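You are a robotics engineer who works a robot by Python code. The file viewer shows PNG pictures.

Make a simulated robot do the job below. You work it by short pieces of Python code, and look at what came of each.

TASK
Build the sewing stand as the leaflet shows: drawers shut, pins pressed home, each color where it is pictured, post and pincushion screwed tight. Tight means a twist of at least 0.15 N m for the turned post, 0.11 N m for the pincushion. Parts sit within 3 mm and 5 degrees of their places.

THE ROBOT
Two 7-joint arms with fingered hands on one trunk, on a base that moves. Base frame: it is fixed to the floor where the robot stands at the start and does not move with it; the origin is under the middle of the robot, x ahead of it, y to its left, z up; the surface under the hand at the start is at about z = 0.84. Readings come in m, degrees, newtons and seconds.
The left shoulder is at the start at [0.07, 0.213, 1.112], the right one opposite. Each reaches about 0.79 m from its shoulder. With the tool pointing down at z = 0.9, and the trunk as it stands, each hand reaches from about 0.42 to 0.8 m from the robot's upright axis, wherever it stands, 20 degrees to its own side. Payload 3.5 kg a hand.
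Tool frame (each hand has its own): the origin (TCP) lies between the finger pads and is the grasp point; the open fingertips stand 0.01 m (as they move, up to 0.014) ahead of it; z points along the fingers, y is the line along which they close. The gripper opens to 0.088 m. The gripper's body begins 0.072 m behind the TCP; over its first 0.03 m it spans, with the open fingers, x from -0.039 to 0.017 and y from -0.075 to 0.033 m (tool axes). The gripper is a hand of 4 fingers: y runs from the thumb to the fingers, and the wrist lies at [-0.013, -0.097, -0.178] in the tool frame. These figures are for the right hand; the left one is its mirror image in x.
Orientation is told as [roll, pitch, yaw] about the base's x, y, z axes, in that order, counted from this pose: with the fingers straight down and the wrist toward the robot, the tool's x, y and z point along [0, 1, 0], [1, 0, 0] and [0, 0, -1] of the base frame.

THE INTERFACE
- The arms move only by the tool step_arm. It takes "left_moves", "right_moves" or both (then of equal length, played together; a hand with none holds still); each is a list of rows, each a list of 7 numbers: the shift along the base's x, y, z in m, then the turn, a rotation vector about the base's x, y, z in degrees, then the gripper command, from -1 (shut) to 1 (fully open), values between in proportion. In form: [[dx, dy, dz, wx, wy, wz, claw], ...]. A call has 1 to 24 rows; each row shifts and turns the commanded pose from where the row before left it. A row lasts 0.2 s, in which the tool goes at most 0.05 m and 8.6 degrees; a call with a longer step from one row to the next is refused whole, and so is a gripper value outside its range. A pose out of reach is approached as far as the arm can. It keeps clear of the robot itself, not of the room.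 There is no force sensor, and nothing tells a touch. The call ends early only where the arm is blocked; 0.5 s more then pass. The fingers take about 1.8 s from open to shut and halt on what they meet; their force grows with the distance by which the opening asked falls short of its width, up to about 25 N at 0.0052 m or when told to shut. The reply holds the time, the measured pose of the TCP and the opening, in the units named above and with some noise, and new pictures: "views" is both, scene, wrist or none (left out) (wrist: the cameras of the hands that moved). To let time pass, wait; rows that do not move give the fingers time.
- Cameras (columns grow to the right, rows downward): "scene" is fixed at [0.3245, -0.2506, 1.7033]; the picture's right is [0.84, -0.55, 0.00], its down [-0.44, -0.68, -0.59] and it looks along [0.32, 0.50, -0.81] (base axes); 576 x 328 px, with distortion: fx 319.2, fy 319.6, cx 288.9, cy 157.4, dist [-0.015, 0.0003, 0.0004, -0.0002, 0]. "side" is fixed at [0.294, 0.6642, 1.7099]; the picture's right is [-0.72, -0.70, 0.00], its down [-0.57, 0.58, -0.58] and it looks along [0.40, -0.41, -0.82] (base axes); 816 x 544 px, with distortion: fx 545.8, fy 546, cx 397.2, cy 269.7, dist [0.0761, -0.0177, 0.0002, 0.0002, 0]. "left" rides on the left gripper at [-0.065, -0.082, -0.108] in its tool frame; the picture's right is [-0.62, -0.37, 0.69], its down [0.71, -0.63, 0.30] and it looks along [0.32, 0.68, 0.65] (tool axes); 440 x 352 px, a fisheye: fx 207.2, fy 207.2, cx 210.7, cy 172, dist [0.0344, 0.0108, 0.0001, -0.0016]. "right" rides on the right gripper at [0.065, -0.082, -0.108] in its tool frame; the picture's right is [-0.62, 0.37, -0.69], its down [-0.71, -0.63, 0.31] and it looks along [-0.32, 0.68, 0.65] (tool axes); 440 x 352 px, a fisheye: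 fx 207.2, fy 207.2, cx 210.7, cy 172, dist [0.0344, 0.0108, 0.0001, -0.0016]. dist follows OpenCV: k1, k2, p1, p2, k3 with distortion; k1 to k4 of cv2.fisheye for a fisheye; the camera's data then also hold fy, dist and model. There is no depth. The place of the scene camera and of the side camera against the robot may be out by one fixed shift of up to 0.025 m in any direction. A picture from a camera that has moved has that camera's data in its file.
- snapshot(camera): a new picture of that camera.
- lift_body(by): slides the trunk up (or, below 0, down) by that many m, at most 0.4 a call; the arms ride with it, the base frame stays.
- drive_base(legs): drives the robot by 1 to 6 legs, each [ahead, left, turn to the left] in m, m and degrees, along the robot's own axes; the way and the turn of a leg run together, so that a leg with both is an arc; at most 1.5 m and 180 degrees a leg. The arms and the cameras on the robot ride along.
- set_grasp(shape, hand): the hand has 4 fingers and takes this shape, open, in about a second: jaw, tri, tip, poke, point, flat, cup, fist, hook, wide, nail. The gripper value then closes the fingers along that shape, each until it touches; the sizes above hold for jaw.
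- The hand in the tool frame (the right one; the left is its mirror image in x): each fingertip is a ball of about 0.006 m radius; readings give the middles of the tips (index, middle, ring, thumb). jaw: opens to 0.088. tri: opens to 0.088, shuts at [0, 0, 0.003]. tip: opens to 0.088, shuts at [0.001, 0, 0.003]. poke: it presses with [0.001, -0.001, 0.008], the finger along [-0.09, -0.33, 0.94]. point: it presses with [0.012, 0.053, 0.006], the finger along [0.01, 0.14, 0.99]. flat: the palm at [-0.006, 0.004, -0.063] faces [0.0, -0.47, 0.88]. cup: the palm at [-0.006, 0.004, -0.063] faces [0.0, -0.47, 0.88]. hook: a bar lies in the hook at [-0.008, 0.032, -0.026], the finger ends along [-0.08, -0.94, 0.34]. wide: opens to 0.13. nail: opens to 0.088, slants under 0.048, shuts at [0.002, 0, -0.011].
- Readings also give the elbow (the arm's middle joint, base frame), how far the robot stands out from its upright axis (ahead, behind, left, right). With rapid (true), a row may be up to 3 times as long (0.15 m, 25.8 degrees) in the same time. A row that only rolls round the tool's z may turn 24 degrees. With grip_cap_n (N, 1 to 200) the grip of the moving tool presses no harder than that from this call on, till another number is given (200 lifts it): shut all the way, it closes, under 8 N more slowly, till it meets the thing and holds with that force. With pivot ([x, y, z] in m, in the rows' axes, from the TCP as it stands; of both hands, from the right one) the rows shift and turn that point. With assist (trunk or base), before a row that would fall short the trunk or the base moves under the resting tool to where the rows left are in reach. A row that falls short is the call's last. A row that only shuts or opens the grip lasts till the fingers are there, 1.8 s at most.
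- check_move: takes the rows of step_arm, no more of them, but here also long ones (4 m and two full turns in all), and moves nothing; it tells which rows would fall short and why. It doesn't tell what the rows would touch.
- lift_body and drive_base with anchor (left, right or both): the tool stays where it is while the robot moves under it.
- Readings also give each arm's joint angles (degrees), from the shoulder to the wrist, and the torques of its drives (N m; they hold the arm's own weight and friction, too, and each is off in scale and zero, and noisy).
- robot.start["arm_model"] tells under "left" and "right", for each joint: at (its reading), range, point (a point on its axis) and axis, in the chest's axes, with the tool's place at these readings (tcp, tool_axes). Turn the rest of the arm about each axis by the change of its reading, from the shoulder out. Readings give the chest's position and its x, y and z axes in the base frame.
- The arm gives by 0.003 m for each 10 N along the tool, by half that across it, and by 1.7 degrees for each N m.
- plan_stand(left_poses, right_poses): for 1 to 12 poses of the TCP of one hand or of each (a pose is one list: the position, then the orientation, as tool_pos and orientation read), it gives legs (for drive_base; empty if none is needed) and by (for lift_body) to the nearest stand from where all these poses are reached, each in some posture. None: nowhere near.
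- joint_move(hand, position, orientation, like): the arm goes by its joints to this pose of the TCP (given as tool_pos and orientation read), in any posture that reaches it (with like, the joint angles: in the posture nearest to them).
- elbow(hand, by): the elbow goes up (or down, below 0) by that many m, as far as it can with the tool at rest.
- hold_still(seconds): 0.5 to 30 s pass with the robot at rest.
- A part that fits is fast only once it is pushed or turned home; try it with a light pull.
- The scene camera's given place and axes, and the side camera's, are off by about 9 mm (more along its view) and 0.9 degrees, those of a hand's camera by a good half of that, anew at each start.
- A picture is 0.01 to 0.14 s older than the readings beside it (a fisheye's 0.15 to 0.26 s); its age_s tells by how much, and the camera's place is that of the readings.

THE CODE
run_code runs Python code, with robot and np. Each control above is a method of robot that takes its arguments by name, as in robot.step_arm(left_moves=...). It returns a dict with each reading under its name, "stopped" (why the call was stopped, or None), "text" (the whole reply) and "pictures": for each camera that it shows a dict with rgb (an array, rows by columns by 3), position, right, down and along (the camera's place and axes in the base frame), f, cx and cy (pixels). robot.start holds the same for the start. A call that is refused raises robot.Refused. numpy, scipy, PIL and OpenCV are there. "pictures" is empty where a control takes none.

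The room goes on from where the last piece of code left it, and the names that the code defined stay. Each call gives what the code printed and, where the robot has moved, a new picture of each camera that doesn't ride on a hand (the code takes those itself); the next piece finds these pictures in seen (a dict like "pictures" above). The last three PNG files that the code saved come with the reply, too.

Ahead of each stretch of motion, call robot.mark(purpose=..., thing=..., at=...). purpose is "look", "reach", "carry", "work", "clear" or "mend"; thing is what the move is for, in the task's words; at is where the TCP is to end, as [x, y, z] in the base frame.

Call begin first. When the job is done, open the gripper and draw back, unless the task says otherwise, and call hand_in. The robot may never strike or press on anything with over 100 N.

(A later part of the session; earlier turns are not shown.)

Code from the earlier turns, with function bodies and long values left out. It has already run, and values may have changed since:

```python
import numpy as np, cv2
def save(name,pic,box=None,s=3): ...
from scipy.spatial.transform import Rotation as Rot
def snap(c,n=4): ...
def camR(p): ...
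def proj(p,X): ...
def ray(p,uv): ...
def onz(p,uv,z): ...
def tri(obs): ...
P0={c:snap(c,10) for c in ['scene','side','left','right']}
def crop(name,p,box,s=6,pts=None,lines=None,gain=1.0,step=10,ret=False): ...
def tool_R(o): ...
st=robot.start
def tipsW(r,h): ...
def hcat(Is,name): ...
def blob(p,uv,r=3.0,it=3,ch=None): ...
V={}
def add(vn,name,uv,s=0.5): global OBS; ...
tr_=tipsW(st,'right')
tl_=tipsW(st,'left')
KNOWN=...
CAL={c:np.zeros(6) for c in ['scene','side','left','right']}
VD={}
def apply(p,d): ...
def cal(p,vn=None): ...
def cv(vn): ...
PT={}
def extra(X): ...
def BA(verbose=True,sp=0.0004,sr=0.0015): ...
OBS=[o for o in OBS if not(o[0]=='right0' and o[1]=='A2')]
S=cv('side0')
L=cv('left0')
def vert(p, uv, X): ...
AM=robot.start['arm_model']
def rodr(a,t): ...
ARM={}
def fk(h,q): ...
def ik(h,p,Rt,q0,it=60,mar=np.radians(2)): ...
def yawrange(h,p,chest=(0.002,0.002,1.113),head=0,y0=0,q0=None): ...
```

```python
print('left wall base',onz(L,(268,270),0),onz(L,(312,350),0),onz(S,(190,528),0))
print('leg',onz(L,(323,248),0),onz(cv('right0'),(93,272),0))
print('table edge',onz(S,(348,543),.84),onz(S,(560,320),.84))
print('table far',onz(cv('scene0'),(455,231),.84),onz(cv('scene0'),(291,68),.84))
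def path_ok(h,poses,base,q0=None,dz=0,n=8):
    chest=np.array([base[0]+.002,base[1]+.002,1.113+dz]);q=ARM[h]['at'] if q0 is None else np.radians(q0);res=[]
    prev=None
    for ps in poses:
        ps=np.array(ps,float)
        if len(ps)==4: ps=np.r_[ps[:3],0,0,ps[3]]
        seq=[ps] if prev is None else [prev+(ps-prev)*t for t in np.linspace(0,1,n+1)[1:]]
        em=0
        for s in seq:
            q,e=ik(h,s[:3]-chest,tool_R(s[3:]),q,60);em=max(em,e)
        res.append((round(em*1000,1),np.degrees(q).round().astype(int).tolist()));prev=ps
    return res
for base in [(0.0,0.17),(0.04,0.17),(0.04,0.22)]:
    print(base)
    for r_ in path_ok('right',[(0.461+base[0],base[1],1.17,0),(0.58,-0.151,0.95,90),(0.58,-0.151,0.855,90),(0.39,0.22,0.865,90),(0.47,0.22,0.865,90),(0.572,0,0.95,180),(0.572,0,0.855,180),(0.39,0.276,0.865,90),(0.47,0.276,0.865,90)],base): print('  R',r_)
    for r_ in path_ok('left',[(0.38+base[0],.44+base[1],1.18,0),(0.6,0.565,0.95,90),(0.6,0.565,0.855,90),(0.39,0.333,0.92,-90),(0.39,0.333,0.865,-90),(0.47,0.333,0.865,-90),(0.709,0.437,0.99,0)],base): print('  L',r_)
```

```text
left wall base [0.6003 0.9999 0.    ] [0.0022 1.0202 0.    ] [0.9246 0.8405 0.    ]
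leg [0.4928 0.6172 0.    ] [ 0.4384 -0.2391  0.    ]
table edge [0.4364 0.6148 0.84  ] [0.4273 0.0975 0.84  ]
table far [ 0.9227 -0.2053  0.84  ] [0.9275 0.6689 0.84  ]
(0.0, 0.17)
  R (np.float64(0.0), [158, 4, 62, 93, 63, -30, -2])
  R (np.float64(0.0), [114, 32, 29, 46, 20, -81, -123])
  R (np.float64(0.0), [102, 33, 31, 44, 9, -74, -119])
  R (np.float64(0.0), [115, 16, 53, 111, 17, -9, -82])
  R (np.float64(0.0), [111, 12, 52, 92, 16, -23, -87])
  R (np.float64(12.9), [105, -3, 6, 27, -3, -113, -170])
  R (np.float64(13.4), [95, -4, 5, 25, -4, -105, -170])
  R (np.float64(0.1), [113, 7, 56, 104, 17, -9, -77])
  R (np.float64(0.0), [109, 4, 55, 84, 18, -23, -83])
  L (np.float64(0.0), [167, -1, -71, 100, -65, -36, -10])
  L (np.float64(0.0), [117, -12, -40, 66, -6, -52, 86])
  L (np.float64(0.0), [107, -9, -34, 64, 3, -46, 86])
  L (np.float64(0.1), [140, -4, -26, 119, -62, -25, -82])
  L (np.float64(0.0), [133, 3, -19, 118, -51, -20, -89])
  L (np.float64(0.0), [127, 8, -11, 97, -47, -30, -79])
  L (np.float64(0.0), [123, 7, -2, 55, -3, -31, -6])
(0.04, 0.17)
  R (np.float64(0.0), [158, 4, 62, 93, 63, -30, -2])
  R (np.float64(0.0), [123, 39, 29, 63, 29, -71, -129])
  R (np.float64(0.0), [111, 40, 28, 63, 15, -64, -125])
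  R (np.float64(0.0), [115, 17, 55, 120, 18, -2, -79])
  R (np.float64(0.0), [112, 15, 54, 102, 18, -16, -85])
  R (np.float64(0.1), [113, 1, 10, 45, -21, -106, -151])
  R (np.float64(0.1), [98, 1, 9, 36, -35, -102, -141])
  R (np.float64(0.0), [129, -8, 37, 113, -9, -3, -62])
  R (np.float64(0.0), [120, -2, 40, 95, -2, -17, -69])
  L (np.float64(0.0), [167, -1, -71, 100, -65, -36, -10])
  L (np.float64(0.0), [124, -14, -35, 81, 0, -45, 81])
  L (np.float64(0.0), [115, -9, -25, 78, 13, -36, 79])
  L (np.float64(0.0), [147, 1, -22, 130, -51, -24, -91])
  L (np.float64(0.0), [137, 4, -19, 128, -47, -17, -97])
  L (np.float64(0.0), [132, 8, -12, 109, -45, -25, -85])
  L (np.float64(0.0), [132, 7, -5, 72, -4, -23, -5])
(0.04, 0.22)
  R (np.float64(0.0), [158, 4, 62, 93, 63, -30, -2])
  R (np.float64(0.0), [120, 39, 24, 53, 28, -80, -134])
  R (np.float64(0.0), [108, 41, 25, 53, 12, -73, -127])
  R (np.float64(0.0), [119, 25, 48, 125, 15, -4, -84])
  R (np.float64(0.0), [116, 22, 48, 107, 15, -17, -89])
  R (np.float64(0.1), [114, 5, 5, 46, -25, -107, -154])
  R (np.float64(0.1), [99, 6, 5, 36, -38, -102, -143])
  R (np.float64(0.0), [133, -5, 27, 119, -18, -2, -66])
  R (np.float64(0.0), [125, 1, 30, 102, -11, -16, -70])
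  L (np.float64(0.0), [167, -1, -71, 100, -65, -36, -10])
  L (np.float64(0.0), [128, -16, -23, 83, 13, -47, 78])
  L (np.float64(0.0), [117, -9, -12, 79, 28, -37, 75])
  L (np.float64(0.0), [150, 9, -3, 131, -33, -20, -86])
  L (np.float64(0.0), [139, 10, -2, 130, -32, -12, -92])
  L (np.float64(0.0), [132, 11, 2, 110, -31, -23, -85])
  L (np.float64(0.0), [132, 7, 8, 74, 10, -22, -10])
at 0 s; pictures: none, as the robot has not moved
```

```python
from scipy.spatial.transform import Slerp
LAST=dict(robot.start);LOG=[]
def upd(r):
    for k,v in r.items():
        if k not in('pictures',): LAST[k]=v
    LOG.append({k:v for k,v in r.items() if k not in('pictures','text')})
    return r
def pos(h): return np.array(LAST[h+'_tool_pos'],float)
def ori(h): return np.array(LAST[h+'_orientation'],float)
def show(h):
    print(h,'t',LAST['time'],'pos',pos(h),'ori',ori(h),'gap',LAST[h+'_finger_gap'],'q',LAST[h+'_joint angles'],'stop',LAST['stopped'],'chest',LAST['chest position'])
robot.mark(purpose='reach',thing='drawer',at=[0.565,-0.151,0.857])
r=upd(robot.drive_base(legs=[[0.04,0.17,0]]))
print(r['text'])
def view(vn,c,n=4):
    p=snap(c,n);V[vn]=p
    if c in('left','right'): p['tcp']=pos(c);p['ori']=ori(c);p['tips']=np.array(LAST[c+'_fingertips'])
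    p['state']=dict(LAST)
    return p
for c in ['scene','side','left','right']: view(c+'1',c)
print(V['side1']['position'],V['scene1']['position'])
def over(name,vn,box=None,s=2,gain=1.3,names=None,extra=None,lines=None,ret=False):
    p=cv(vn);h,w=p['rgb'].shape[:2]
    X=[PT[n] for n in (PT if names is None else names)]+(list(extra) if extra is not None else [])
    ls=[proj(p,np.concatenate([np.linspace(a,b,8) for a,b in zip(l[:-1],l[1:])])) for l in lines] if lines is not None else None
    return crop(name,p,box or (0,0,w,h),s,pts=proj(p,X) if X else None,lines=ls,gain=gain,step=10 if s>=4 else 20,ret=ret)
over('a.png','left1',s=3);over('b.png','right1',s=3)
```

```text
time: 2.2
left_tool_pos: [0.4195, 0.6093, 1.1806]
left_orientation: [0.0, 0.2, -0.1]
left_finger_gap: 0.0875
left_shape: jaw
left_fingertips: [[-0.0048, 0.0484, 0.0028], [0.0078, 0.0497, 0.0029], [0.0232, 0.0501, -0.0003], [0.0003, -0.0507, 0.0001]]
left_joint angles: [169.8, -1.2, -68.6, 100.8, -61.3, -38.3, -11.3]
left_joint torques: [5.34, -5.64, -0.59, -4.3, -0.14, 0.41, 0.05]
left_elbow: [0.1723, 0.4046, 1.4015]
right_tool_pos: [0.5024, 0.1725, 1.1699]
right_orientation: [-0.1, 0.1, 0.0]
right_finger_gap: 0.0875
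right_shape: jaw
right_fingertips: [[0.0053, 0.0485, 0.0017], [-0.0085, 0.0502, 0.0033], [-0.0228, 0.0498, 0.0003], [0.0, -0.0504, 0.0014]]
right_joint angles: [159.8, 3.2, 61.6, 92.8, 62.1, -31.5, -0.9]
right_joint torques: [8.81, 2.88, 0.91, -3.53, 0.09, 0.81, 0.06]
right_elbow: [0.2241, -0.0346, 1.3874]
trunk travel left (down, up): [-0.675, 0.165]
robot x, y, heading: [0.0406, 0.1692, -0.2]
stands out: [0.525, 0.265, 0.494, 0.278]
chest position: [0.0418, 0.1713, 1.1123]
chest axes: [[1.0, -0.0015, -0.0021], [0.0015, 1.0, -0.0011], [0.0021, 0.0011, 1.0]]
[0.294  0.6642 1.7099] [ 0.3245 -0.2506  1.7033]
at 2 s; pictures: scene, side, a.png, b.png
```

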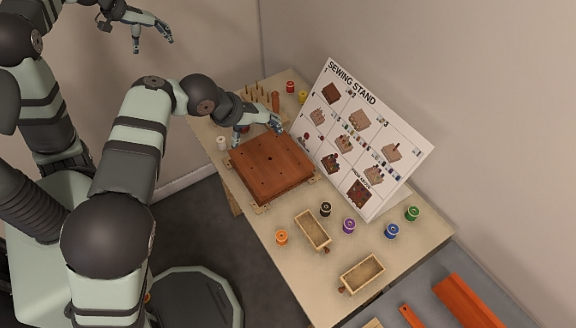

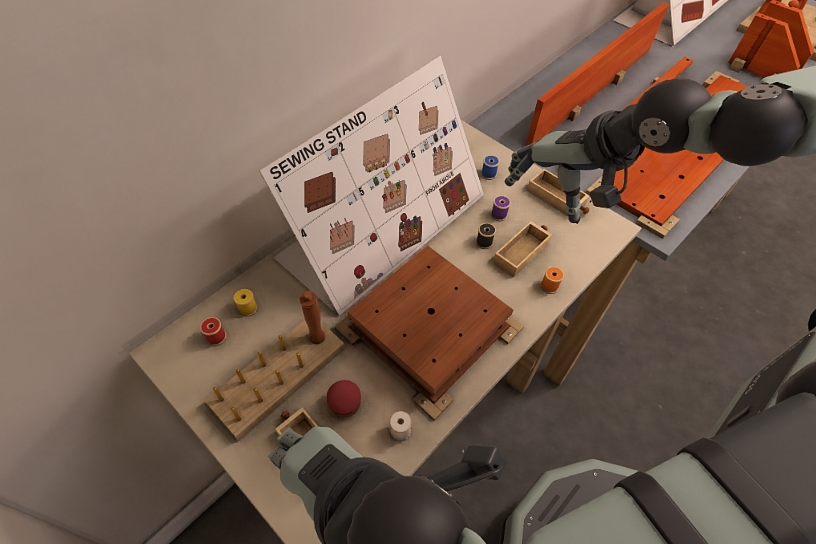

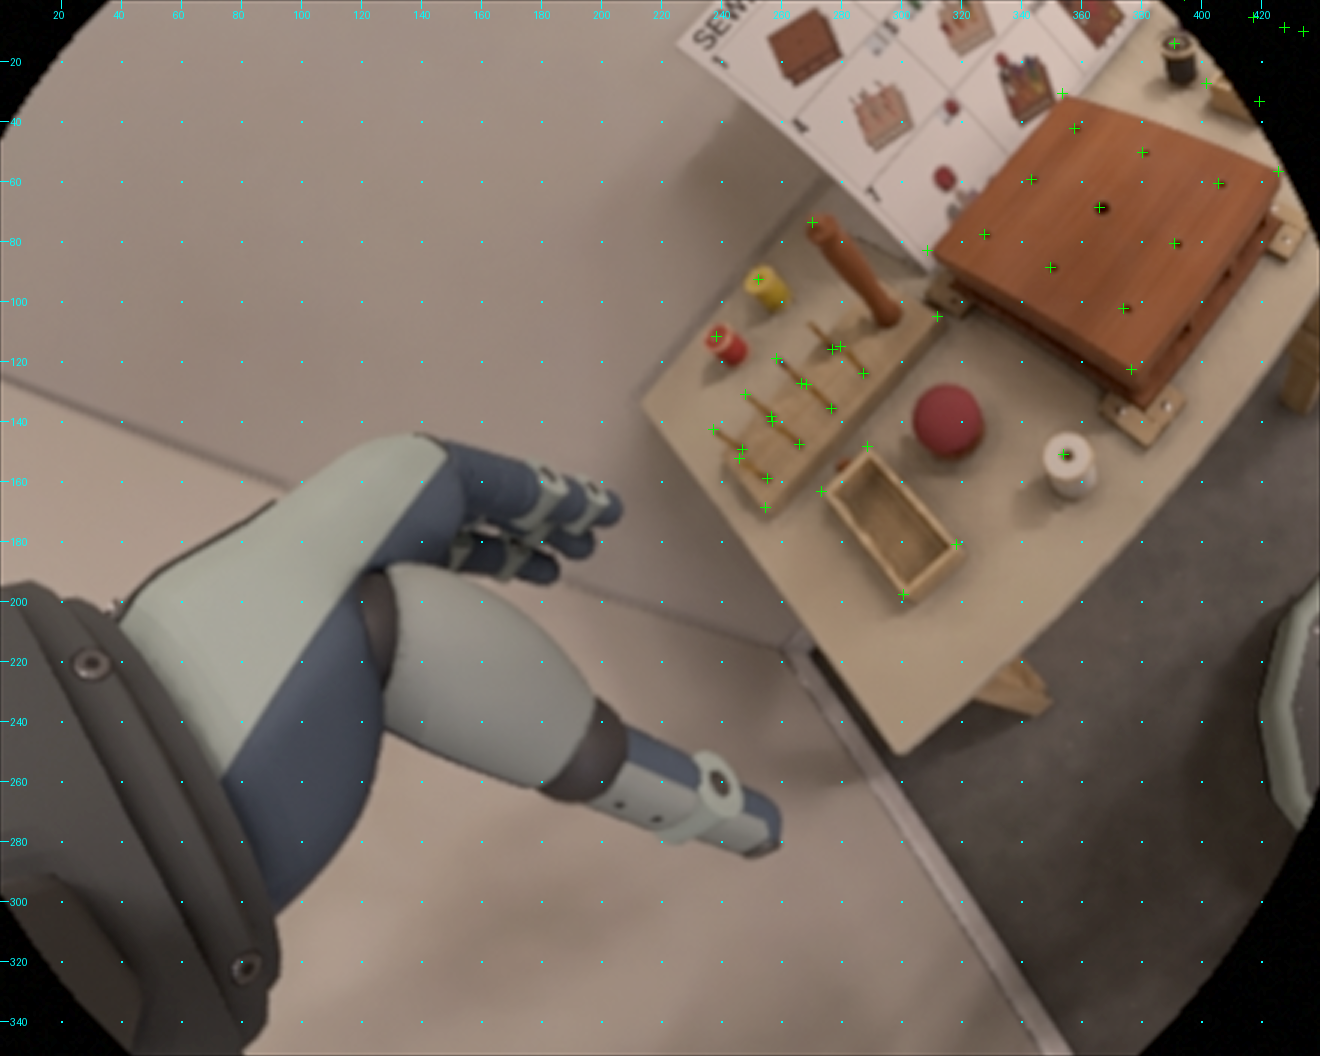

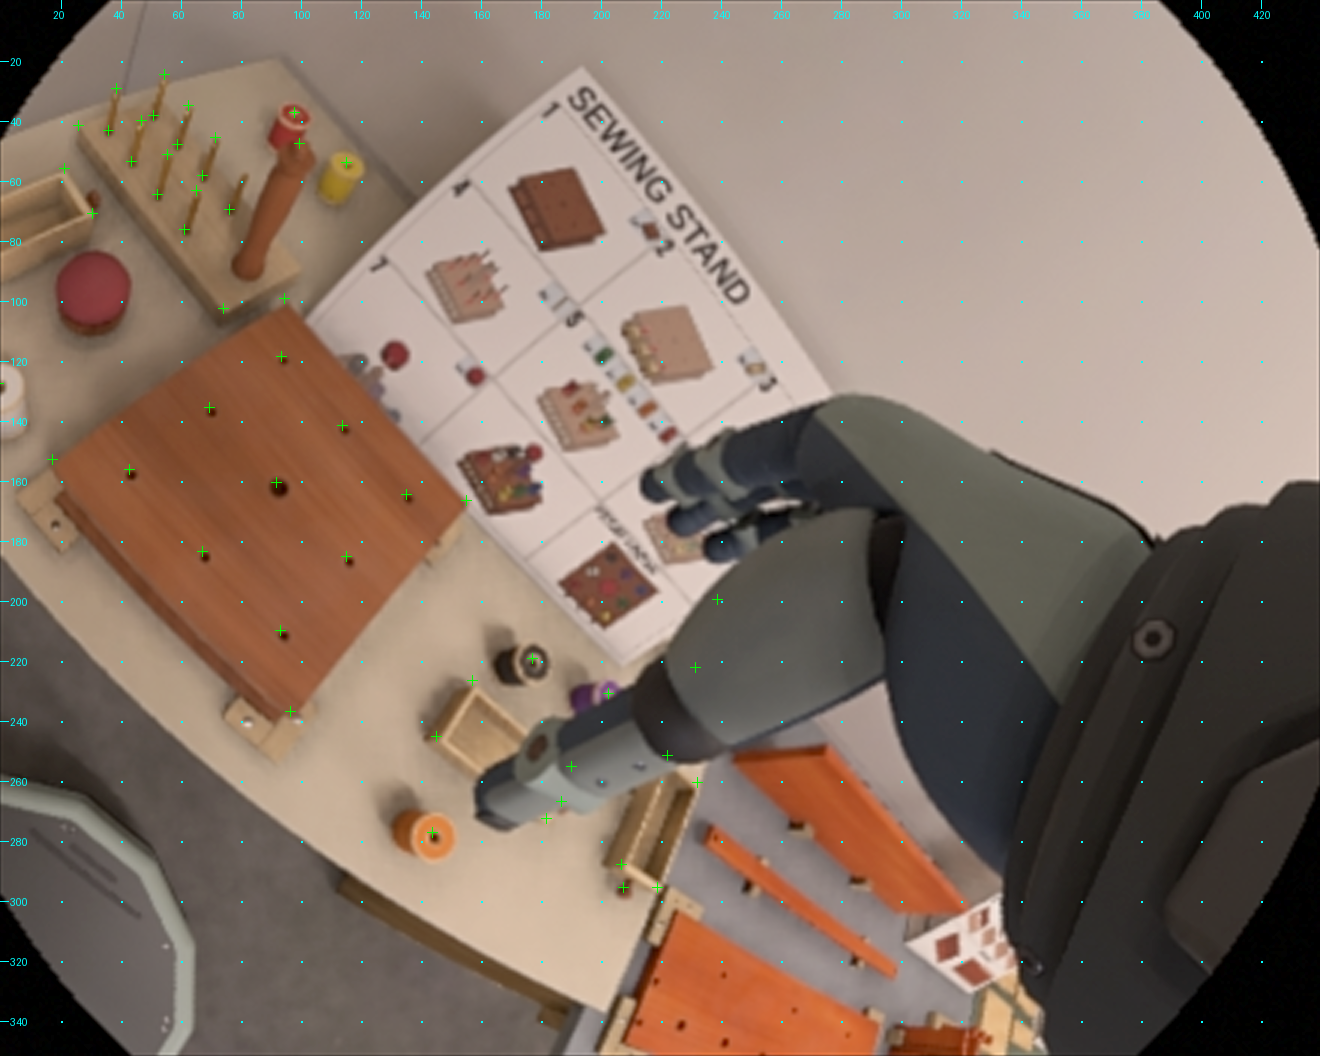

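```python
CUR=1;ST={0:np.zeros(3),1:np.zeros(3)}
for v in V: V[v]['stand']=int(v[-1])
def stT(s):
    R=rodr([0,0,1],s[2]);c=np.array([0.587,0.276,0]);return R,c-R@c+np.r_[s[:2],0]
def stapply(p,s):
    R,t=stT(s);q=dict(p);q['position']=R@p['position']+t
    for k in('right','down','along'): q[k]=R@p[k]
    return q
def cal(p,vn=None):
    q=apply(p,CAL[p['cam']])
    if vn in VD: q=apply(q,VD[vn])
    if p['cam'] in('left','right') and p['stand']!=CUR: q=stapply(q,ST[p['stand']])
    return q
def view(vn,c,n=4):
    p=snap(c,n);V[vn]=p;p['stand']=CUR;VD.pop(vn,None)
    if c in('left','right'): p['tcp']=pos(c);p['ori']=ori(c);p['tips']=np.array(LAST[c+'_fingertips'])
    p['state']=dict(LAST)
    return p
def BA(verbose=True,sp=0.0004,sr=0.0012,its=6):
    names=[n for n in sorted(set(o[1] for o in OBS)) if sum(o[1]==n for o in OBS)>1]
    cams=list(CAL);used=[v for v in V if any(o[0]==v for o in OBS) or any(k[0]==v for k in KNOWN)]
    hv=[v for v in used if V[v]['cam'] in('left','right')];sts=[k for k in ST if k!=CUR]
    for n in names:
        if n not in PT: PT[n]=tri([(cv(o[0]),o[2]) for o in OBS if o[1]==n])[0]
    x0=np.concatenate([CAL[c] for c in cams]+[ST[k] for k in sts]+[VD.get(v,np.zeros(6)) for v in hv]+[PT[n] for n in names])
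    ni={n:i for i,n in enumerate(names)}
    o0=24;o1=o0+3*len(sts);o2=o1+6*len(hv);N=len(x0)
    blocks=[]
    for v in used:
        ob=[o for o in OBS if o[0]==v and o[1] in ni];kn=[k for k in KNOWN if k[0]==v]
        idx=np.array([ni[o[1]] for o in ob],int);uv=np.array([o[2] for o in ob]).reshape(-1,2);s=np.array([o[3] for o in ob])
        c=cams.index(V[v]['cam']);hand=v in hv;k=V[v]['stand']
        cols=list(range(6*c,6*c+6))
        iv=o1+6*hv.index(v) if hand else None;ik_=o0+3*sts.index(k) if k in sts else None
        if hand: cols+=list(range(iv,iv+6))
        if ik_ is not None: cols+=list(range(ik_,ik_+3))
        def rv(x,v=v,idx=idx,uv=uv,s=s,kn=kn,c=c,hand=hand,iv=iv,ik_=ik_):
            q0=apply(V[v],x[6*c:6*c+6]);q=q0
            if hand:
                q=apply(q0,x[iv:iv+6])
                if ik_ is not None: q=stapply(q,x[ik_:ik_+3])
            r=[((proj(q,x[o2:].reshape(-1,3)[idx])-uv)/s[:,None]).ravel()] if len(idx) else []
            for kk in kn:
                X=kk[1]
                if not hand and ik_ is not None: R,t=stT(x[ik_:ik_+3]);X=R@X+t
                r.append((proj(q0,X)[0]-kk[2])/kk[3])
            return np.concatenate(r) if r else np.zeros(0)
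        blocks.append((rv,cols,idx))
    sg=np.concatenate([[.014]*3+[.012]*3 if c in('scene','side') else [.003]*3+[.007]*3 for c in cams]+[[.01,.01,.02]]*len(sts)+[[sp]*3+[sr]*3]*len(hv))
    ex=lambda x:np.array(extra(dict(zip(names,x[o2:].reshape(-1,3)))))
    x=x0.copy();h=1e-6
    for it in range(its):
        rs=[];Js=[]
        for rv,cols,idx in blocks:
            r=rv(x);J=np.zeros((len(r),N))
            for j in cols:
                xx=x.copy();xx[j]+=h;J[:,j]=(rv(xx)-r)/h
            for a in range(3):
                xx=x.copy();xx[o2+a::3]+=h;d=(rv(xx)-r)/h
                for m,i in enumerate(idx): J[2*m:2*m+2,o2+3*i+a]=d[2*m:2*m+2]
            rs.append(r);Js.append(J)
        rs.append(x[:o2]/sg);Js.append(np.c_[np.diag(1/sg),np.zeros((o2,N-o2))])
        r=ex(x)
        if it==0:
            JE=np.zeros((len(r),N))
            for j in range(o2,N):
                xx=x.copy();xx[j]+=h;JE[:,j]=(ex(xx)-r)/h
        rs.append(r);Js.append(JE)
        r=np.concatenate(rs);J=np.vstack(Js)
        w=1/np.sqrt(np.maximum(1,np.abs(r)/2)) if it>0 else np.ones(len(r))
        Jw=J*w[:,None];H=Jw.T@Jw;dx=-np.linalg.solve(H,Jw.T@(r*w));x+=dx
        if np.abs(dx).max()<1e-5 and it>0: break
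    sd=np.sqrt(np.diag(np.linalg.inv(H)))
    for i,c in enumerate(cams): CAL[c]=x[6*i:6*i+6].copy()
    for i,k in enumerate(sts): ST[k]=x[o0+3*i:o0+3*i+3].copy()
    for i,v in enumerate(hv): VD[v]=x[o1+6*i:o1+6*i+6].copy()
    for n,X in zip(names,x[o2:].reshape(-1,3)): PT[n]=X.copy()
    print('rms',np.sqrt(np.mean(r**2)).round(2),'Hc',PT['Hc'],'sd mm',(1000*sd[o2+3*ni['Hc']:o2+3*ni['Hc']+3]).round(2),'pitch',((PT['Hbm']-PT['Hfm'])/2).round(5))
    if verbose:
        for i,c in enumerate(cams): print(c,(CAL[c][:3]*1000).round(1),np.degrees(CAL[c][3:]).round(2),'sd',(sd[6*i:6*i+3]*1000).round(1),np.degrees(sd[6*i+3:6*i+6]).round(2))
        print('stands',{k:ST[k] for k in sts})
        for v in hv[-4:]: print('  vd',v,(VD[v][:3]*1000).round(2),np.degrees(VD[v][3:]).round(2))
    for o in OBS:
        if o[1] in ni:
            e=proj(cv(o[0]),PT[o[1]])[0]-o[2]
            if np.abs(e).max()>3.5*o[3]: print('  out',o[0],o[1],e.round(1))
HOLES=['Hc','Hfl','Hfm','Hfr','Hml','Hmr','Hbl','Hbm','Hbr']
def autoadd(vn,names,off=(0,0),s=0.15,maxd=3.5):
    p=cv(vn);H_,W_=p['rgb'].shape[:2];out={}
    for n in names:
        uv=proj(p,PT[n])[0]+off
        if not(8<uv[0]<W_-8 and 8<uv[1]<H_-8): continue
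        d=np.linalg.norm(PT[n]-p['position']);rad=(0.0065 if n=='Hc' else 0.0035)*p['f']/d+1.3
        b=blob(p,uv,rad,it=5,ch=0)
        g=p['rgb'][:,:,0].astype(float);c=cv2.getRectSubPix(g.astype(np.float32),(1,1),tuple(map(float,b)))[0,0]
        ring=[cv2.getRectSubPix(g.astype(np.float32),(1,1),(float(b[0]+(rad+1)*np.cos(a)),float(b[1]+(rad+1)*np.sin(a))))[0,0] for a in np.arange(0,6.28,.5)]
        ok=np.linalg.norm(b-uv)<maxd and c<0.85*np.median(ring) and np.std(ring)<0.12*np.median(ring)
        if ok: add(vn,n,b,s if n[0]=='H' else 0.3)
        out[n]=((b-uv+off).round(1).tolist(),bool(ok))
    print(vn,out)
autoadd('left1',HOLES+['Swhite'],off=(.7,0));autoadd('right1',HOLES+['Sorange'],off=(.7,1.5))
add('side0','Hfl',blob(V['side1'],proj(cv('side0'),PT['Hfl'])[0],2.5,ch=0),.15)
for n in ['Hfm','Hfr','Hmr']: add('scene0',n,blob(V['scene1'],proj(cv('scene0'),PT[n])[0],2.0,ch=0),.2)
BA()
```

```text
left1 {'Hc': ([1.0, 0.1], True), 'Hfl': ([1.1, -0.1], True), 'Hfm': ([1.2, -0.0], True), 'Hfr': ([1.2, 0.0], True), 'Hml': ([1.0, 0.0], True), 'Hmr': ([1.0, 0.0], True), 'Hbl': ([0.6, -0.1], True), 'Hbm': ([0.7, -0.1], True), 'Hbr': ([0.7, 0.1], True), 'Swhite': ([1.3, 0.4], True)}
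right1 {'Hc': ([0.7, 1.7], True), 'Hfl': ([0.6, 1.7], True), 'Hfm': ([0.7, 1.8], True), 'Hfr': ([0.9, 1.9], True), 'Hml': ([0.7, 1.4], True), 'Hmr': ([0.7, 1.7], True), 'Hbl': ([0.8, 1.4], True), 'Hbm': ([0.6, 1.5], True), 'Hbr': ([0.6, 1.4], True), 'Sorange': ([0.7, 1.8], True)}
rms 0.5 Hc [0.5857 0.2738 0.8981] sd mm [1.2  0.83 1.54] pitch [ 0.0664 -0.0002  0.    ]
scene [ -7.9  -0.3 -15.4] [-0.33  0.09  0.09] sd [2.9 2.5 2.8] [0.14 0.18 0.15]
side [-0.9  4.8 -3.1] [ 0.12  0.4  -0.08] sd [2.1 2.1 1.9] [0.13 0.15 0.14]
left [-2.4 -3.1 -2.4] [ 0.15  0.53 -0.11] sd [0.7 0.8 1. ] [0.14 0.12 0.1 ]
right [ 4.8  3.9 -2.8] [ 0.13 -0.31  0.03] sd [0.7 0.7 1. ] [0.14 0.14 0.11]
stands {0: array([-0.0019, -0.0027, -0.0003])}
  vd left0 [-0.05  0.01 -0.23] [-0.02 -0.01 -0.  ]
  vd right0 [ 0.18  0.1  -0.08] [-0.02  0.03  0.03]
  vd left1 [ 0.17 -0.16  0.1 ] [ 0.03  0.04 -0.01]
  vd right1 [-0.2  -0.06 -0.08] [ 0.02 -0.04 -0.02]
at 2 s; pictures: none, as the robot has not moved
```

```python
GRIP={'left':1.0,'right':1.0}
def gv(gap): return float(np.clip(gap/0.088*2-1,-1,1))
def P6(w):
    w=list(w)
    return np.array(w[:3]+[0,0,w[3]] if len(w)==4 else w,float)
def curP6(h,near=None):
    o=ori(h).copy()
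    ref=YAW[h]
    o[2]+=360*np.round((ref-o[2])/360)
    return np.r_[pos(h),o]
YAW={'left':0.,'right':0.}
def plan(start,wps,v=0.04,w=8.0,rad=0.03,acc=2.0,nmin=2):
    # polyline in (xyz, rpy), rounded corners, eased ends; returns poses per row and the waypoint parameter
    W=np.array([start]+[P6(x) for x in wps]);sc=np.array([1/v]*3+[1/w]*3)
    U=W*sc
    seg=lambda d:max(np.linalg.norm(d[:3]),np.linalg.norm(d[3:]))
    pts=[np.r_[U[0],0]]
    for i in range(1,len(U)-1):
        a,b,c=np.r_[U[i-1],i-1],np.r_[U[i],i],np.r_[U[i+1],i+1]
        la,lc=seg((b-a)[:6]),seg((c-b)[:6]);rr=(rad[i-1] if hasattr(rad,'__len__') else rad)/v
        p0=b+(a-b)*min(.5,rr/max(la,1e-9));p2=b+(c-b)*min(.5,rr/max(lc,1e-9))
        for t in np.linspace(0,1,12): pts.append((1-t)**2*p0+2*t*(1-t)*b+t*t*p2)
    pts.append(np.r_[U[-1],len(U)-1]);pts=np.array(pts)
    s=np.r_[0,np.cumsum([seg(d[:6])+1e-9 for d in np.diff(pts,axis=0)])]
    n=max(nmin,int(np.ceil(s[-1]+acc)))
    tt=(np.arange(n)+.5);vel=np.minimum(1,np.minimum(tt,n-tt)/max(acc,1e-6));ss=np.r_[0,np.cumsum(vel)];ss*=s[-1]/ss[-1]
    O=np.array([np.interp(ss,s,pts[:,k]) for k in range(7)]).T
    return O[:,:6]/sc,O[:,6]
def rows_of(poses,grips):
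    rows=[]
    for a,b,g in zip(poses[:-1],poses[1:],grips):
        rv=Rot.from_matrix(tool_R(b[3:])@tool_R(a[3:]).T).as_rotvec(degrees=True)
        rows.append([float(x) for x in list(b[:3]-a[:3])+list(rv)+[g]])
    return rows
def mkrows(h,wps,grip=None,gspan=None,start=None,**k):
    poses,par=plan(curP6(h) if start is None else start,wps,**k)
    g0=GRIP[h];g1=g0 if grip is None else grip
    a,b=gspan or (0,max(1e-6,0.7*len(wps)))
    gs=g0+(g1-g0)*np.clip((par[1:]-a)/(b-a),0,1)
    return rows_of(poses,gs),poses
def send(rows,**k):
    n=max(len(r) for r in rows.values())
    for h in rows:
        rows[h]=rows[h]+[[0,0,0,0,0,0,rows[h][-1][6]]]*(n-len(rows[h]))
    for i in range(0,n,24):
        r=upd(robot.step_arm(**{h+'_moves':rows[h][i:i+24] for h in rows},**k))
        for h in rows: GRIP[h]=rows[h][i:i+24][-1][6]
        if r['stopped']: print('STOPPED',r['stopped'],r['text'][:400]);break
    return r
def chk(h,rows):
    if len(rows)>24:
        k=int(np.ceil(len(rows)/24));m=[]
        for i in range(0,len(rows),k):
            R=Rot.identity();d=np.zeros(3)
            for r in rows[i:i+k]: d+=r[:3];R=Rot.from_rotvec(r[3:6],degrees=True)*R
            m.append([float(x) for x in list(d)+list(R.as_rotvec(degrees=True))+[r[6]]])
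        rows=m
    return robot.check_move(**{h+'_moves':rows})
def go(h,wps,grip=None,gspan=None,dry=False,cap=None,start=None,quiet=False,**k):
    rows,poses=mkrows(h,wps,grip,gspan,start,**k)
    if dry: r=chk(h,rows);print(len(rows),r['text']);return r
    kw={} if cap is None else dict(grip_cap_n=cap)
    r=send({h:rows},**kw);YAW[h]=poses[-1][5]
    if not quiet:
        show(h);print('   err mm',((pos(h)-poses[-1][:3])*1000).round(1),'rows',len(rows))
    return r
def drawer(a_front,b_front,a_back,b_back):
    f=(PT[a_front]+PT[b_front])/2;b=(PT[a_back]+PT[b_back])/2;d=b-f;d[2]=0;L_=np.linalg.norm(d)
    return f,d/L_,L_,np.degrees(np.arctan2(d[1],d[0]))
DA=drawer('A2','A3','A1','A4');DB=drawer('B1','B2','B3','B4');DD=drawer('D1','D4','D2','D3');print(DA,DB,DD,sep='\n')
gA=DA[0]+DA[1]*0.015
r=go('right',[(gA[0],gA[1],0.93,90+DA[3])],grip=gv(0.074),dry=True);print(r.keys())
```

```text
(array([ 0.5511, -0.1552,  0.8659]), array([0.9999, 0.0123, 0.    ]), np.float64(0.11362127179930394), np.float64(0.7041463044743106))
(array([ 0.5706, -0.0386,  0.8661]), array([-0.0018,  1.    ,  0.    ]), np.float64(0.11379563101678024), np.float64(90.10343680045405))
(array([0.6266, 0.5606, 0.866 ]), array([-0.9985,  0.0553,  0.    ]), np.float64(0.11442584296106276), np.float64(176.8302922748266))
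14 every row is in reach
right fingertips at the last pose, as now bent (base frame): [[0.558, -0.106, 0.929], [0.572, -0.105, 0.928], [0.586, -0.105, 0.931], [0.564, -0.205, 0.93]]
dict_keys(['stopped', 'text', 'every row is in reach', 'right fingertips at the last pose, as now bent (base frame)', 'pictures'])
at 2 s; pictures: scene, side
```

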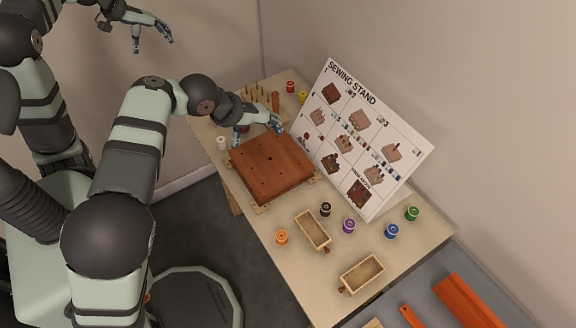

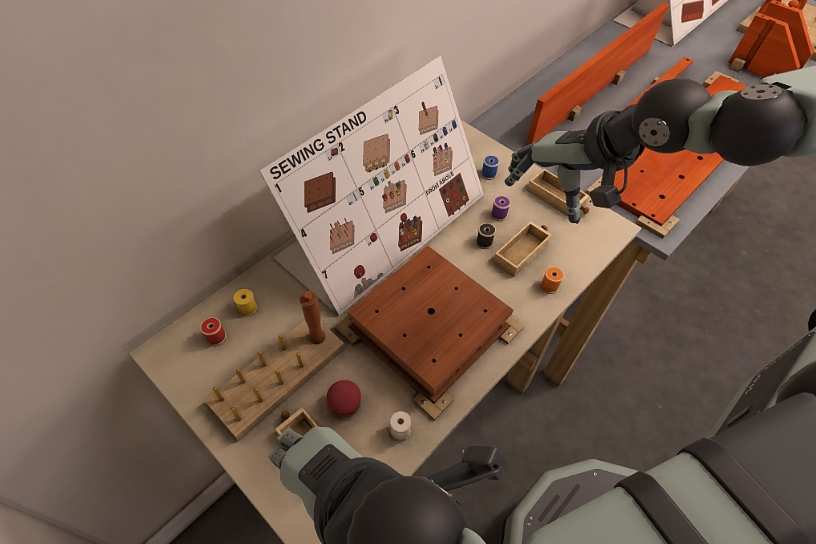

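```python
robot.mark(purpose='reach',thing='drawer',at=[float(gA[0]),float(gA[1]),0.857])
go('right',[(gA[0],gA[1],0.99,90+DA[3]),(gA[0],gA[1],0.92,90+DA[3])],grip=gv(0.074),rad=0.06)
print(LAST['right_fingertips'])
view('right2','right');view('side2','side')
over('a.png','right2',s=3)
```

```text
right t 6.2 pos [ 0.5638 -0.1539  0.9208] ori [-0.1 -0.1 90.5] gap 0.0744 q [126.3, 41.6, 21.3, 71.8, 16.0, -66.8, -121.9] stop None chest [0.0426, 0.1701, 1.1112]
   err mm [-2.3  1.2  0.8] rows 15
[[0.0047, 0.0429, 0.0035], [-0.0092, 0.043, 0.0036], [-0.0223, 0.0444, 0.0004], [-0.0006, -0.0439, 0.0026]]
at 6 s; pictures: scene, side, a.png
```

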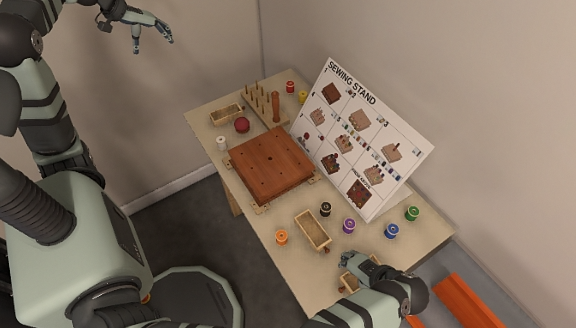

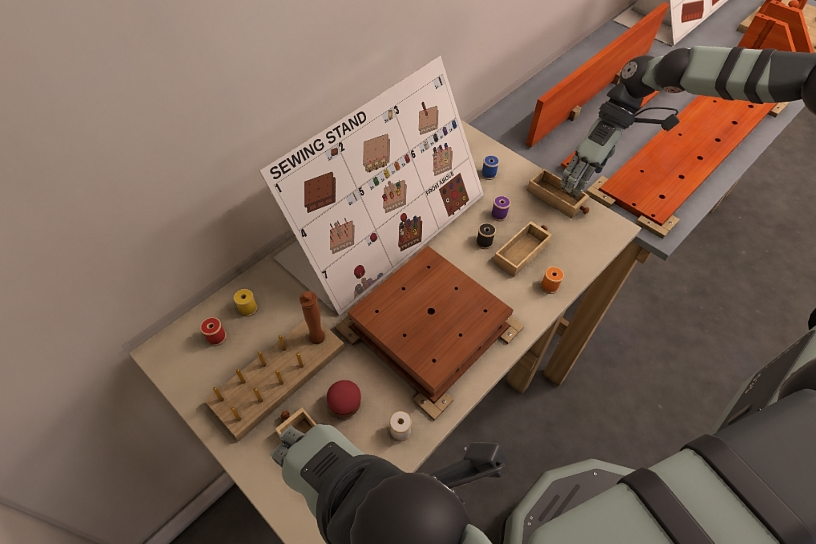

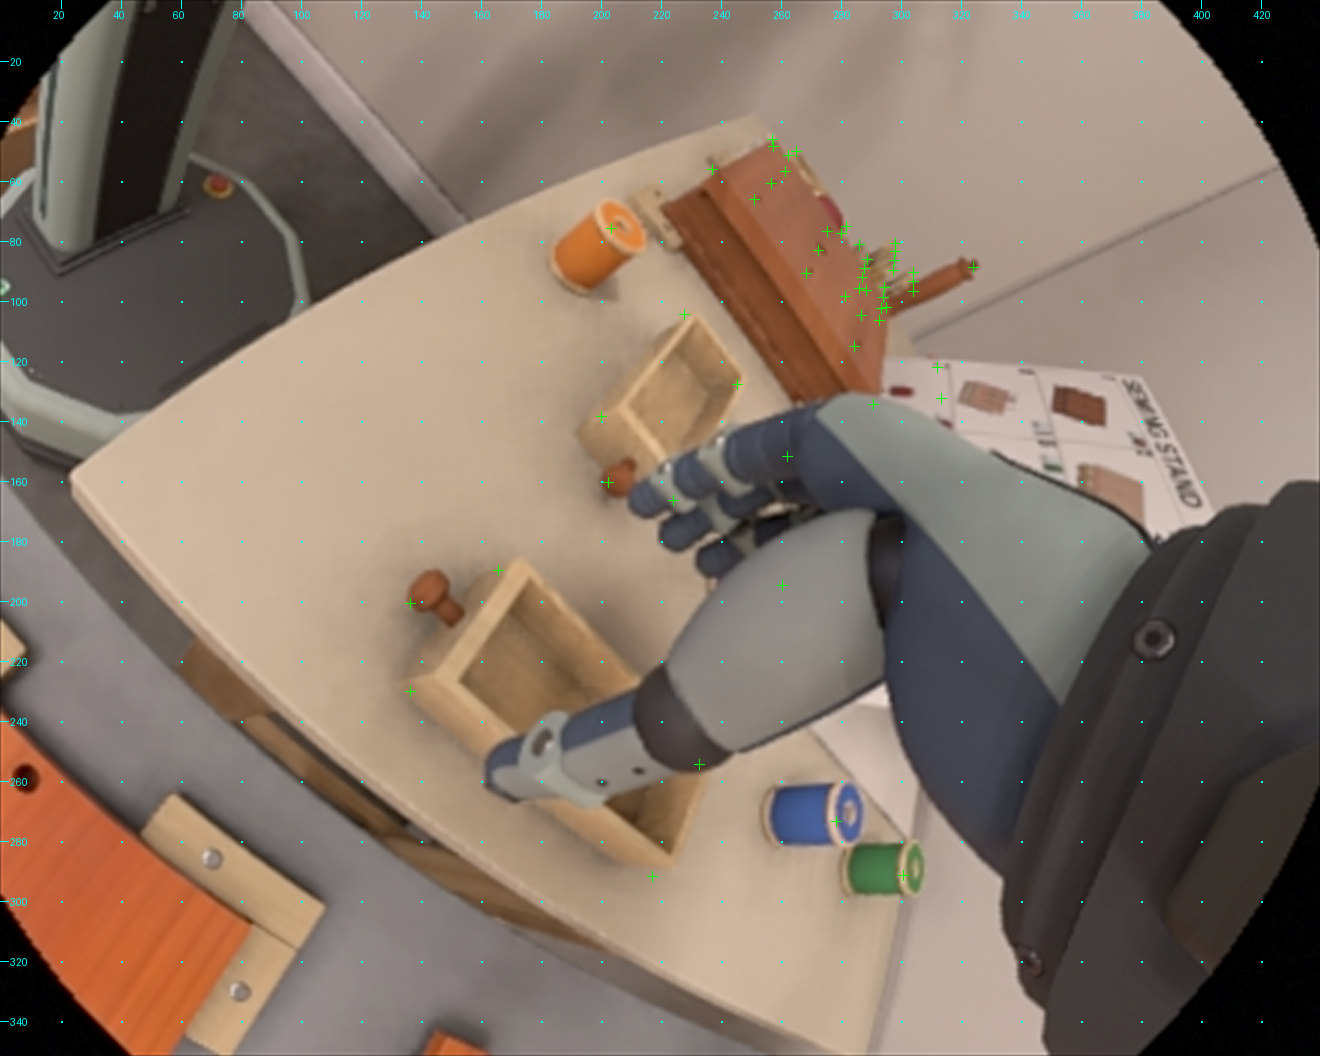

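```python
view('scene2','scene')
T2=tipsW(LAST,'right')
hcat([over('','side2',(545,130,625,215),8,names=[],extra=T2,ret=True),over('','scene2',(325,235,400,310),8,names=[],extra=T2,ret=True)],'a.png')
over('b.png','right2',(120,45,330,200),6,names=[])
over('c.png','right2',(120,175,330,310),6,names=[],extra=T2)
```

```text
at 6 s; pictures: a.png, b.png, c.png
```

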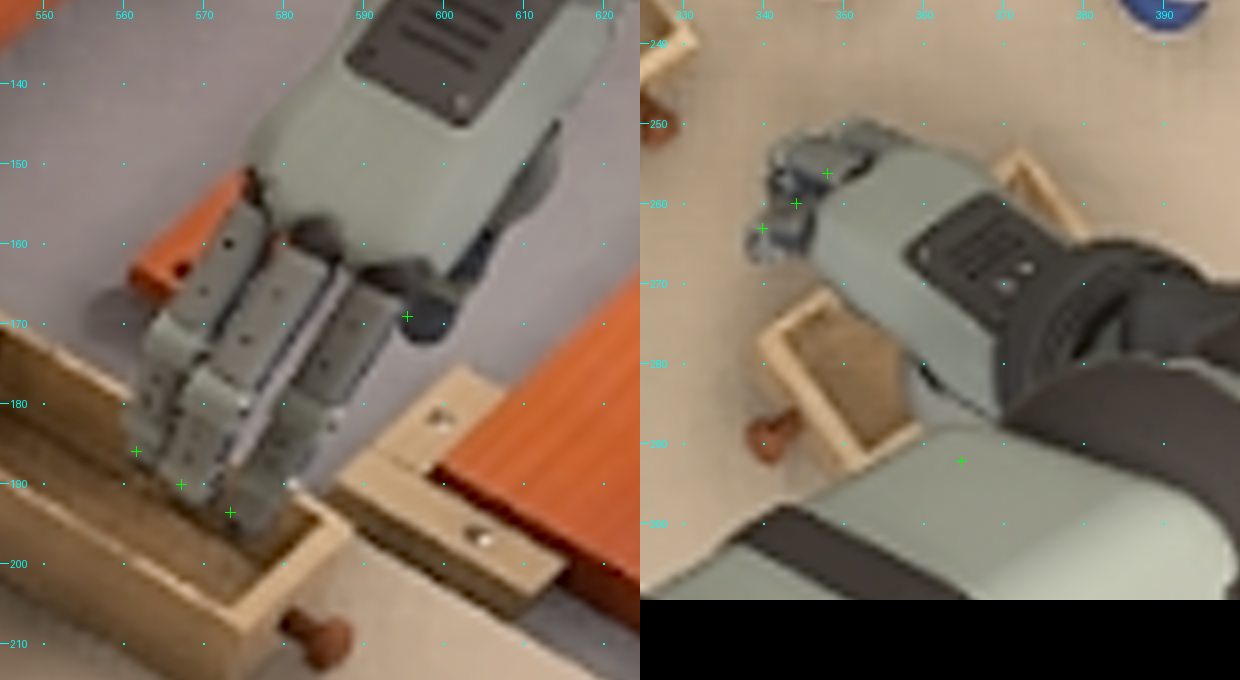

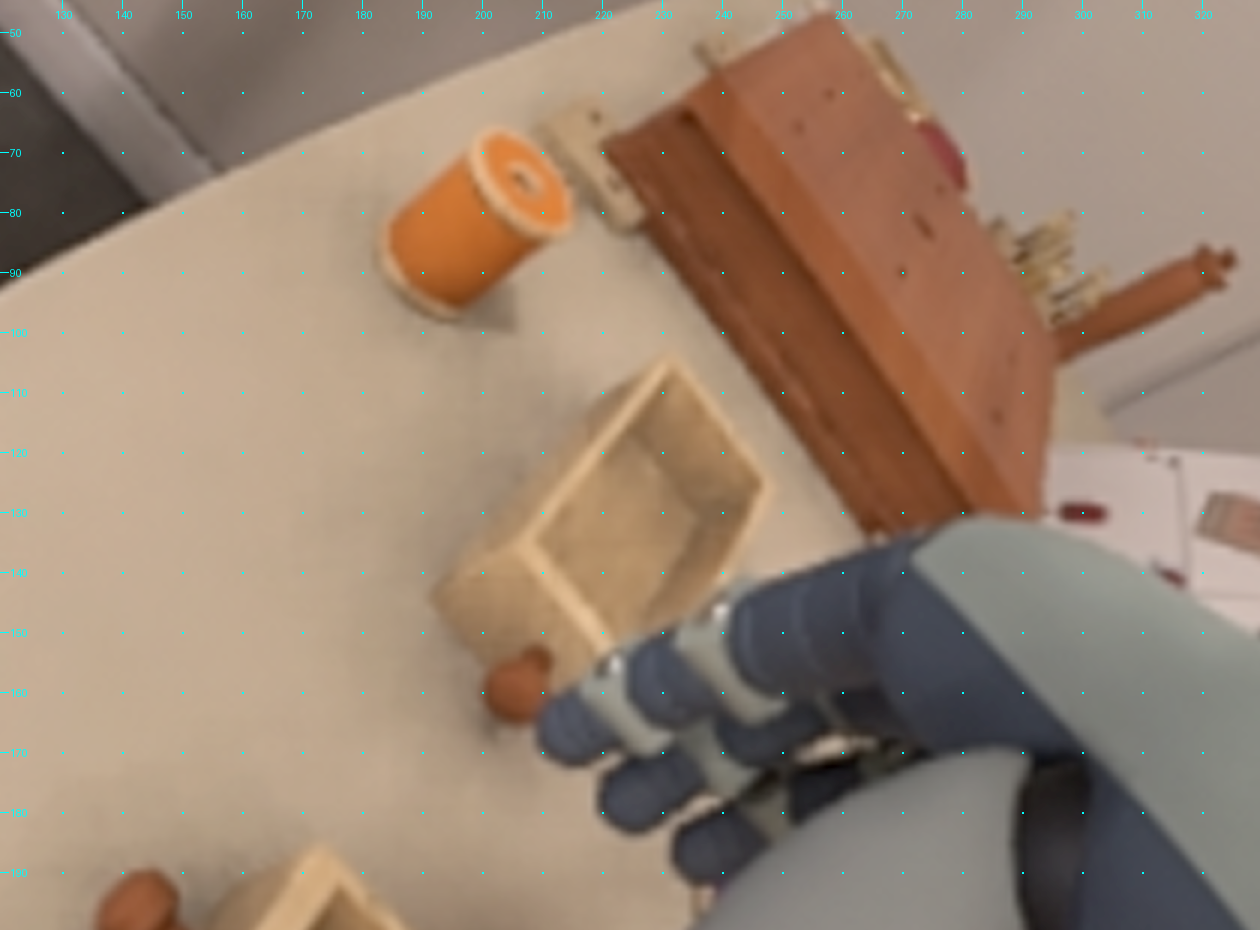

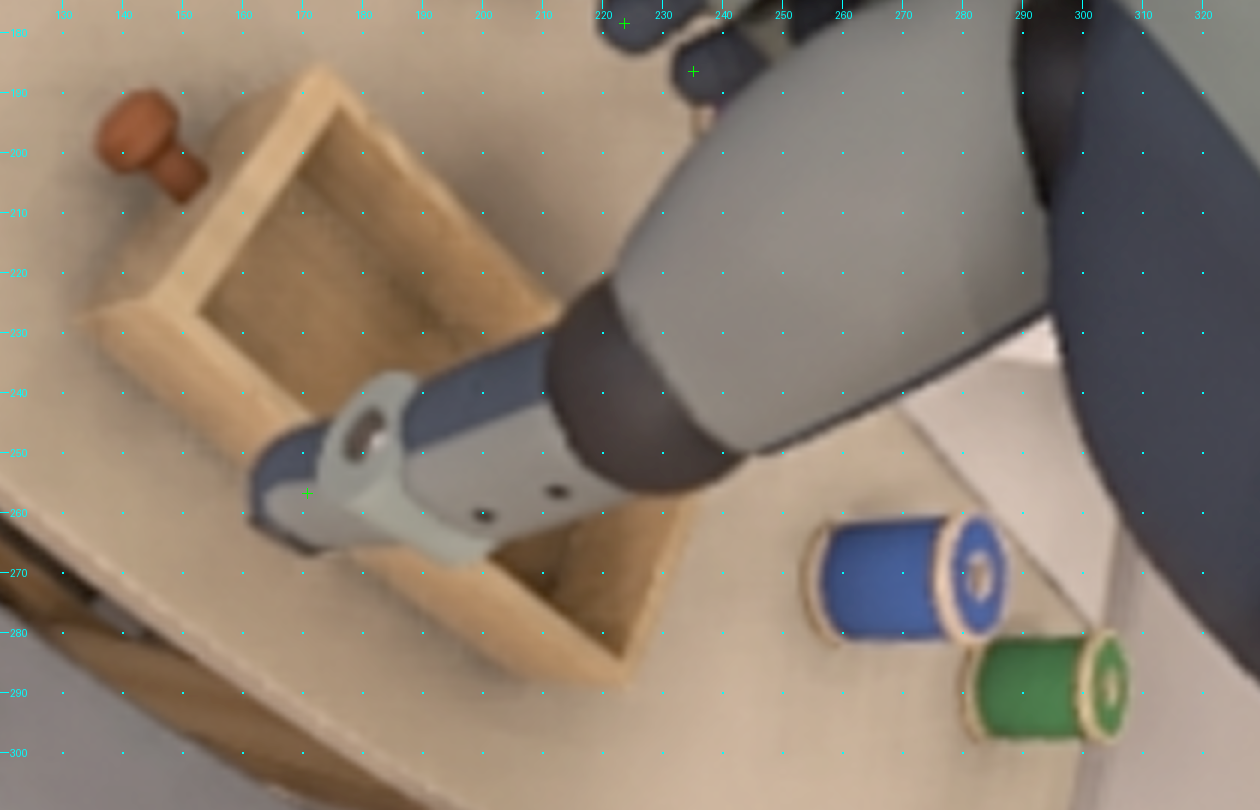

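```python
for n,uv,s in [('A3',(173,184.6),.6),('A2',(144,224.3),.6),('A1',(224.3,288.3),.7),('Ak',(142.3,196.3),1.),('B2',(205,135.6),.6),('B3',(231.3,103.6),.6),('B4',(248.6,125.2),.6),('Bk',(205.3,159.8),1.),('Sorange',(206.7,74.5),.3),('Sblue',(282.5,271),.3),('Sgreen',(304.3,288.8),.3),('Pt',(325,87.6),.7),('Hc',(273.5,82.6),.3),('Hmr',(270,89.8),.25),('Hbr',(285.8,113.6),.25),('Hfr',(252.6,65.7),.3),('Hfm',(257.7,60),.3)]:
    print(n,(np.array(uv)-proj(cv('right2'),PT[n])[0]).round(1));add('right2',n,uv,s)
for uv,X in zip([(215,166.2),(225.3,177.3),(237.3,186.3),(170,256.5)],T2): KNOWN.append(('right2',X,np.array(uv),1.5))
V['side2']['stand']=1
KNOWN+=[('side2',T2[3],np.array([597.7,169]),1.),('side2',T2[0],np.array([575.3,193.8]),1.),('scene2',T2[0],np.array([340.7,264.6]),1.)]
BA()
```

```text
A3 [ 7.3 -5.3]
A2 [ 7.5 -6. ]
A1 [ 7.  -3.5]
Ak [ 5.9 -4.4]
B2 [ 4.8 -2.9]
B3 [ 3.4 -0.9]
B4 [ 3.  -2.7]
Bk [ 2.8 -0.7]
Sorange [ 3.2 -1.5]
Sblue [ 4.  -2.5]
Sgreen [ 3.4 -2.7]
Pt [ 0.7 -1.1]
Hc [ 1.  -0.5]
Hmr [ 1.4 -1.1]
Hbr [ 1.4 -1.5]
Hfr [ 1.6 -0.4]
Hfm [ 0.8 -0.9]
rms 0.56 Hc [0.5849 0.2753 0.9012] sd mm [0.63 0.53 0.74] pitch [0.066 0.    0.   ]
scene [-7.1 -0.6 -9.3] [-0.2  -0.07 -0.08] sd [2.6 2.3 1.5] [0.13 0.15 0.11]
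side [ 0.6  5.8 -0. ] [ 0.17  0.3  -0.24] sd [1.9 1.9 1.5] [0.11 0.11 0.11]
left [-2.2 -3.9 -3. ] [ 0.07  0.49 -0.22] sd [0.7 0.7 0.9] [0.13 0.11 0.08]
right [ 4.3  4.8 -2.6] [ 0.41 -0.35  0.13] sd [0.5 0.5 0.7] [0.09 0.09 0.09]
stands {0: array([-0.0011, -0.0011,  0.0012])}
  vd right0 [ 0.11 -0.05 -0.14] [-0.03  0.04 -0.01]
  vd left1 [ 0.18 -0.2   0.14] [ 0.02  0.03 -0.02]
  vd right1 [-0.13 -0.27 -0.29] [ 0.07 -0.06 -0.04]
  vd right2 [-0.3   0.19  0.22] [-0.02 -0.02  0.06]
at 6 s; pictures: none, as the robot has not moved
```

```python
DA=drawer('A2','A3','A1','A4');print(DA,np.linalg.norm(PT['A2']-PT['A3']))
gA=DA[0]+DA[1]*0.014;zg=DA[0][2]-0.010
robot.mark(purpose='reach',thing='drawer',at=[float(gA[0]),float(gA[1]),float(zg)])
go('right',[(gA[0],gA[1],zg+0.03,90+DA[3]),(gA[0],gA[1],zg,90+DA[3])],v=0.025,rad=0.015)
def grip(h,g,cap=None,n=1):
    kw={} if cap is None else dict(grip_cap_n=cap)
    r=send({h:[[0,0,0,0,0,0,float(g)]]*n},**kw);show(h);print('   tips',LAST[h+'_fingertips']);return r
view('right3','right')
grip('right',-1,cap=15)
view('right4','right')
hcat([over('','right3',(110,130,290,330),4,names=['A1','A2','A3','A4','B2','B3'],ret=True),over('','right4',(110,130,290,330),4,names=['A1','A2','A3','A4','B2','B3'],ret=True)],'a.png')
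```

```text
(array([ 0.5515, -0.1492,  0.8707]), array([1.    , 0.0068, 0.    ]), np.float64(0.11310341352452982), np.float64(0.38926309020628314)) 0.05085043717090852
right t 7.6 pos [ 0.5654 -0.1509  0.8596] ori [ 0.1 -0.1 90.5] gap 0.0744 q [116.9, 41.6, 23.4, 69.8, 11.3, -62.2, -121.9] stop None chest [0.0426, 0.17, 1.1112]
   err mm [-0.1 -1.8 -1.1] rows 5
right t 9.3 pos [ 0.5654 -0.1508  0.8598] ori [ 0.1 -0.1 90.5] gap 0.0494 q [116.9, 41.6, 23.3, 69.9, 11.3, -62.2, -121.9] stop None chest [0.0426, 0.1701, 1.1112]
   tips [[0.0049, 0.0269, 0.0043], [-0.0095, 0.0292, 0.0033], [-0.0228, 0.0286, 0.0001], [-0.0003, -0.0353, 0.0033]]
at 9 s; pictures: scene, side, a.png
```

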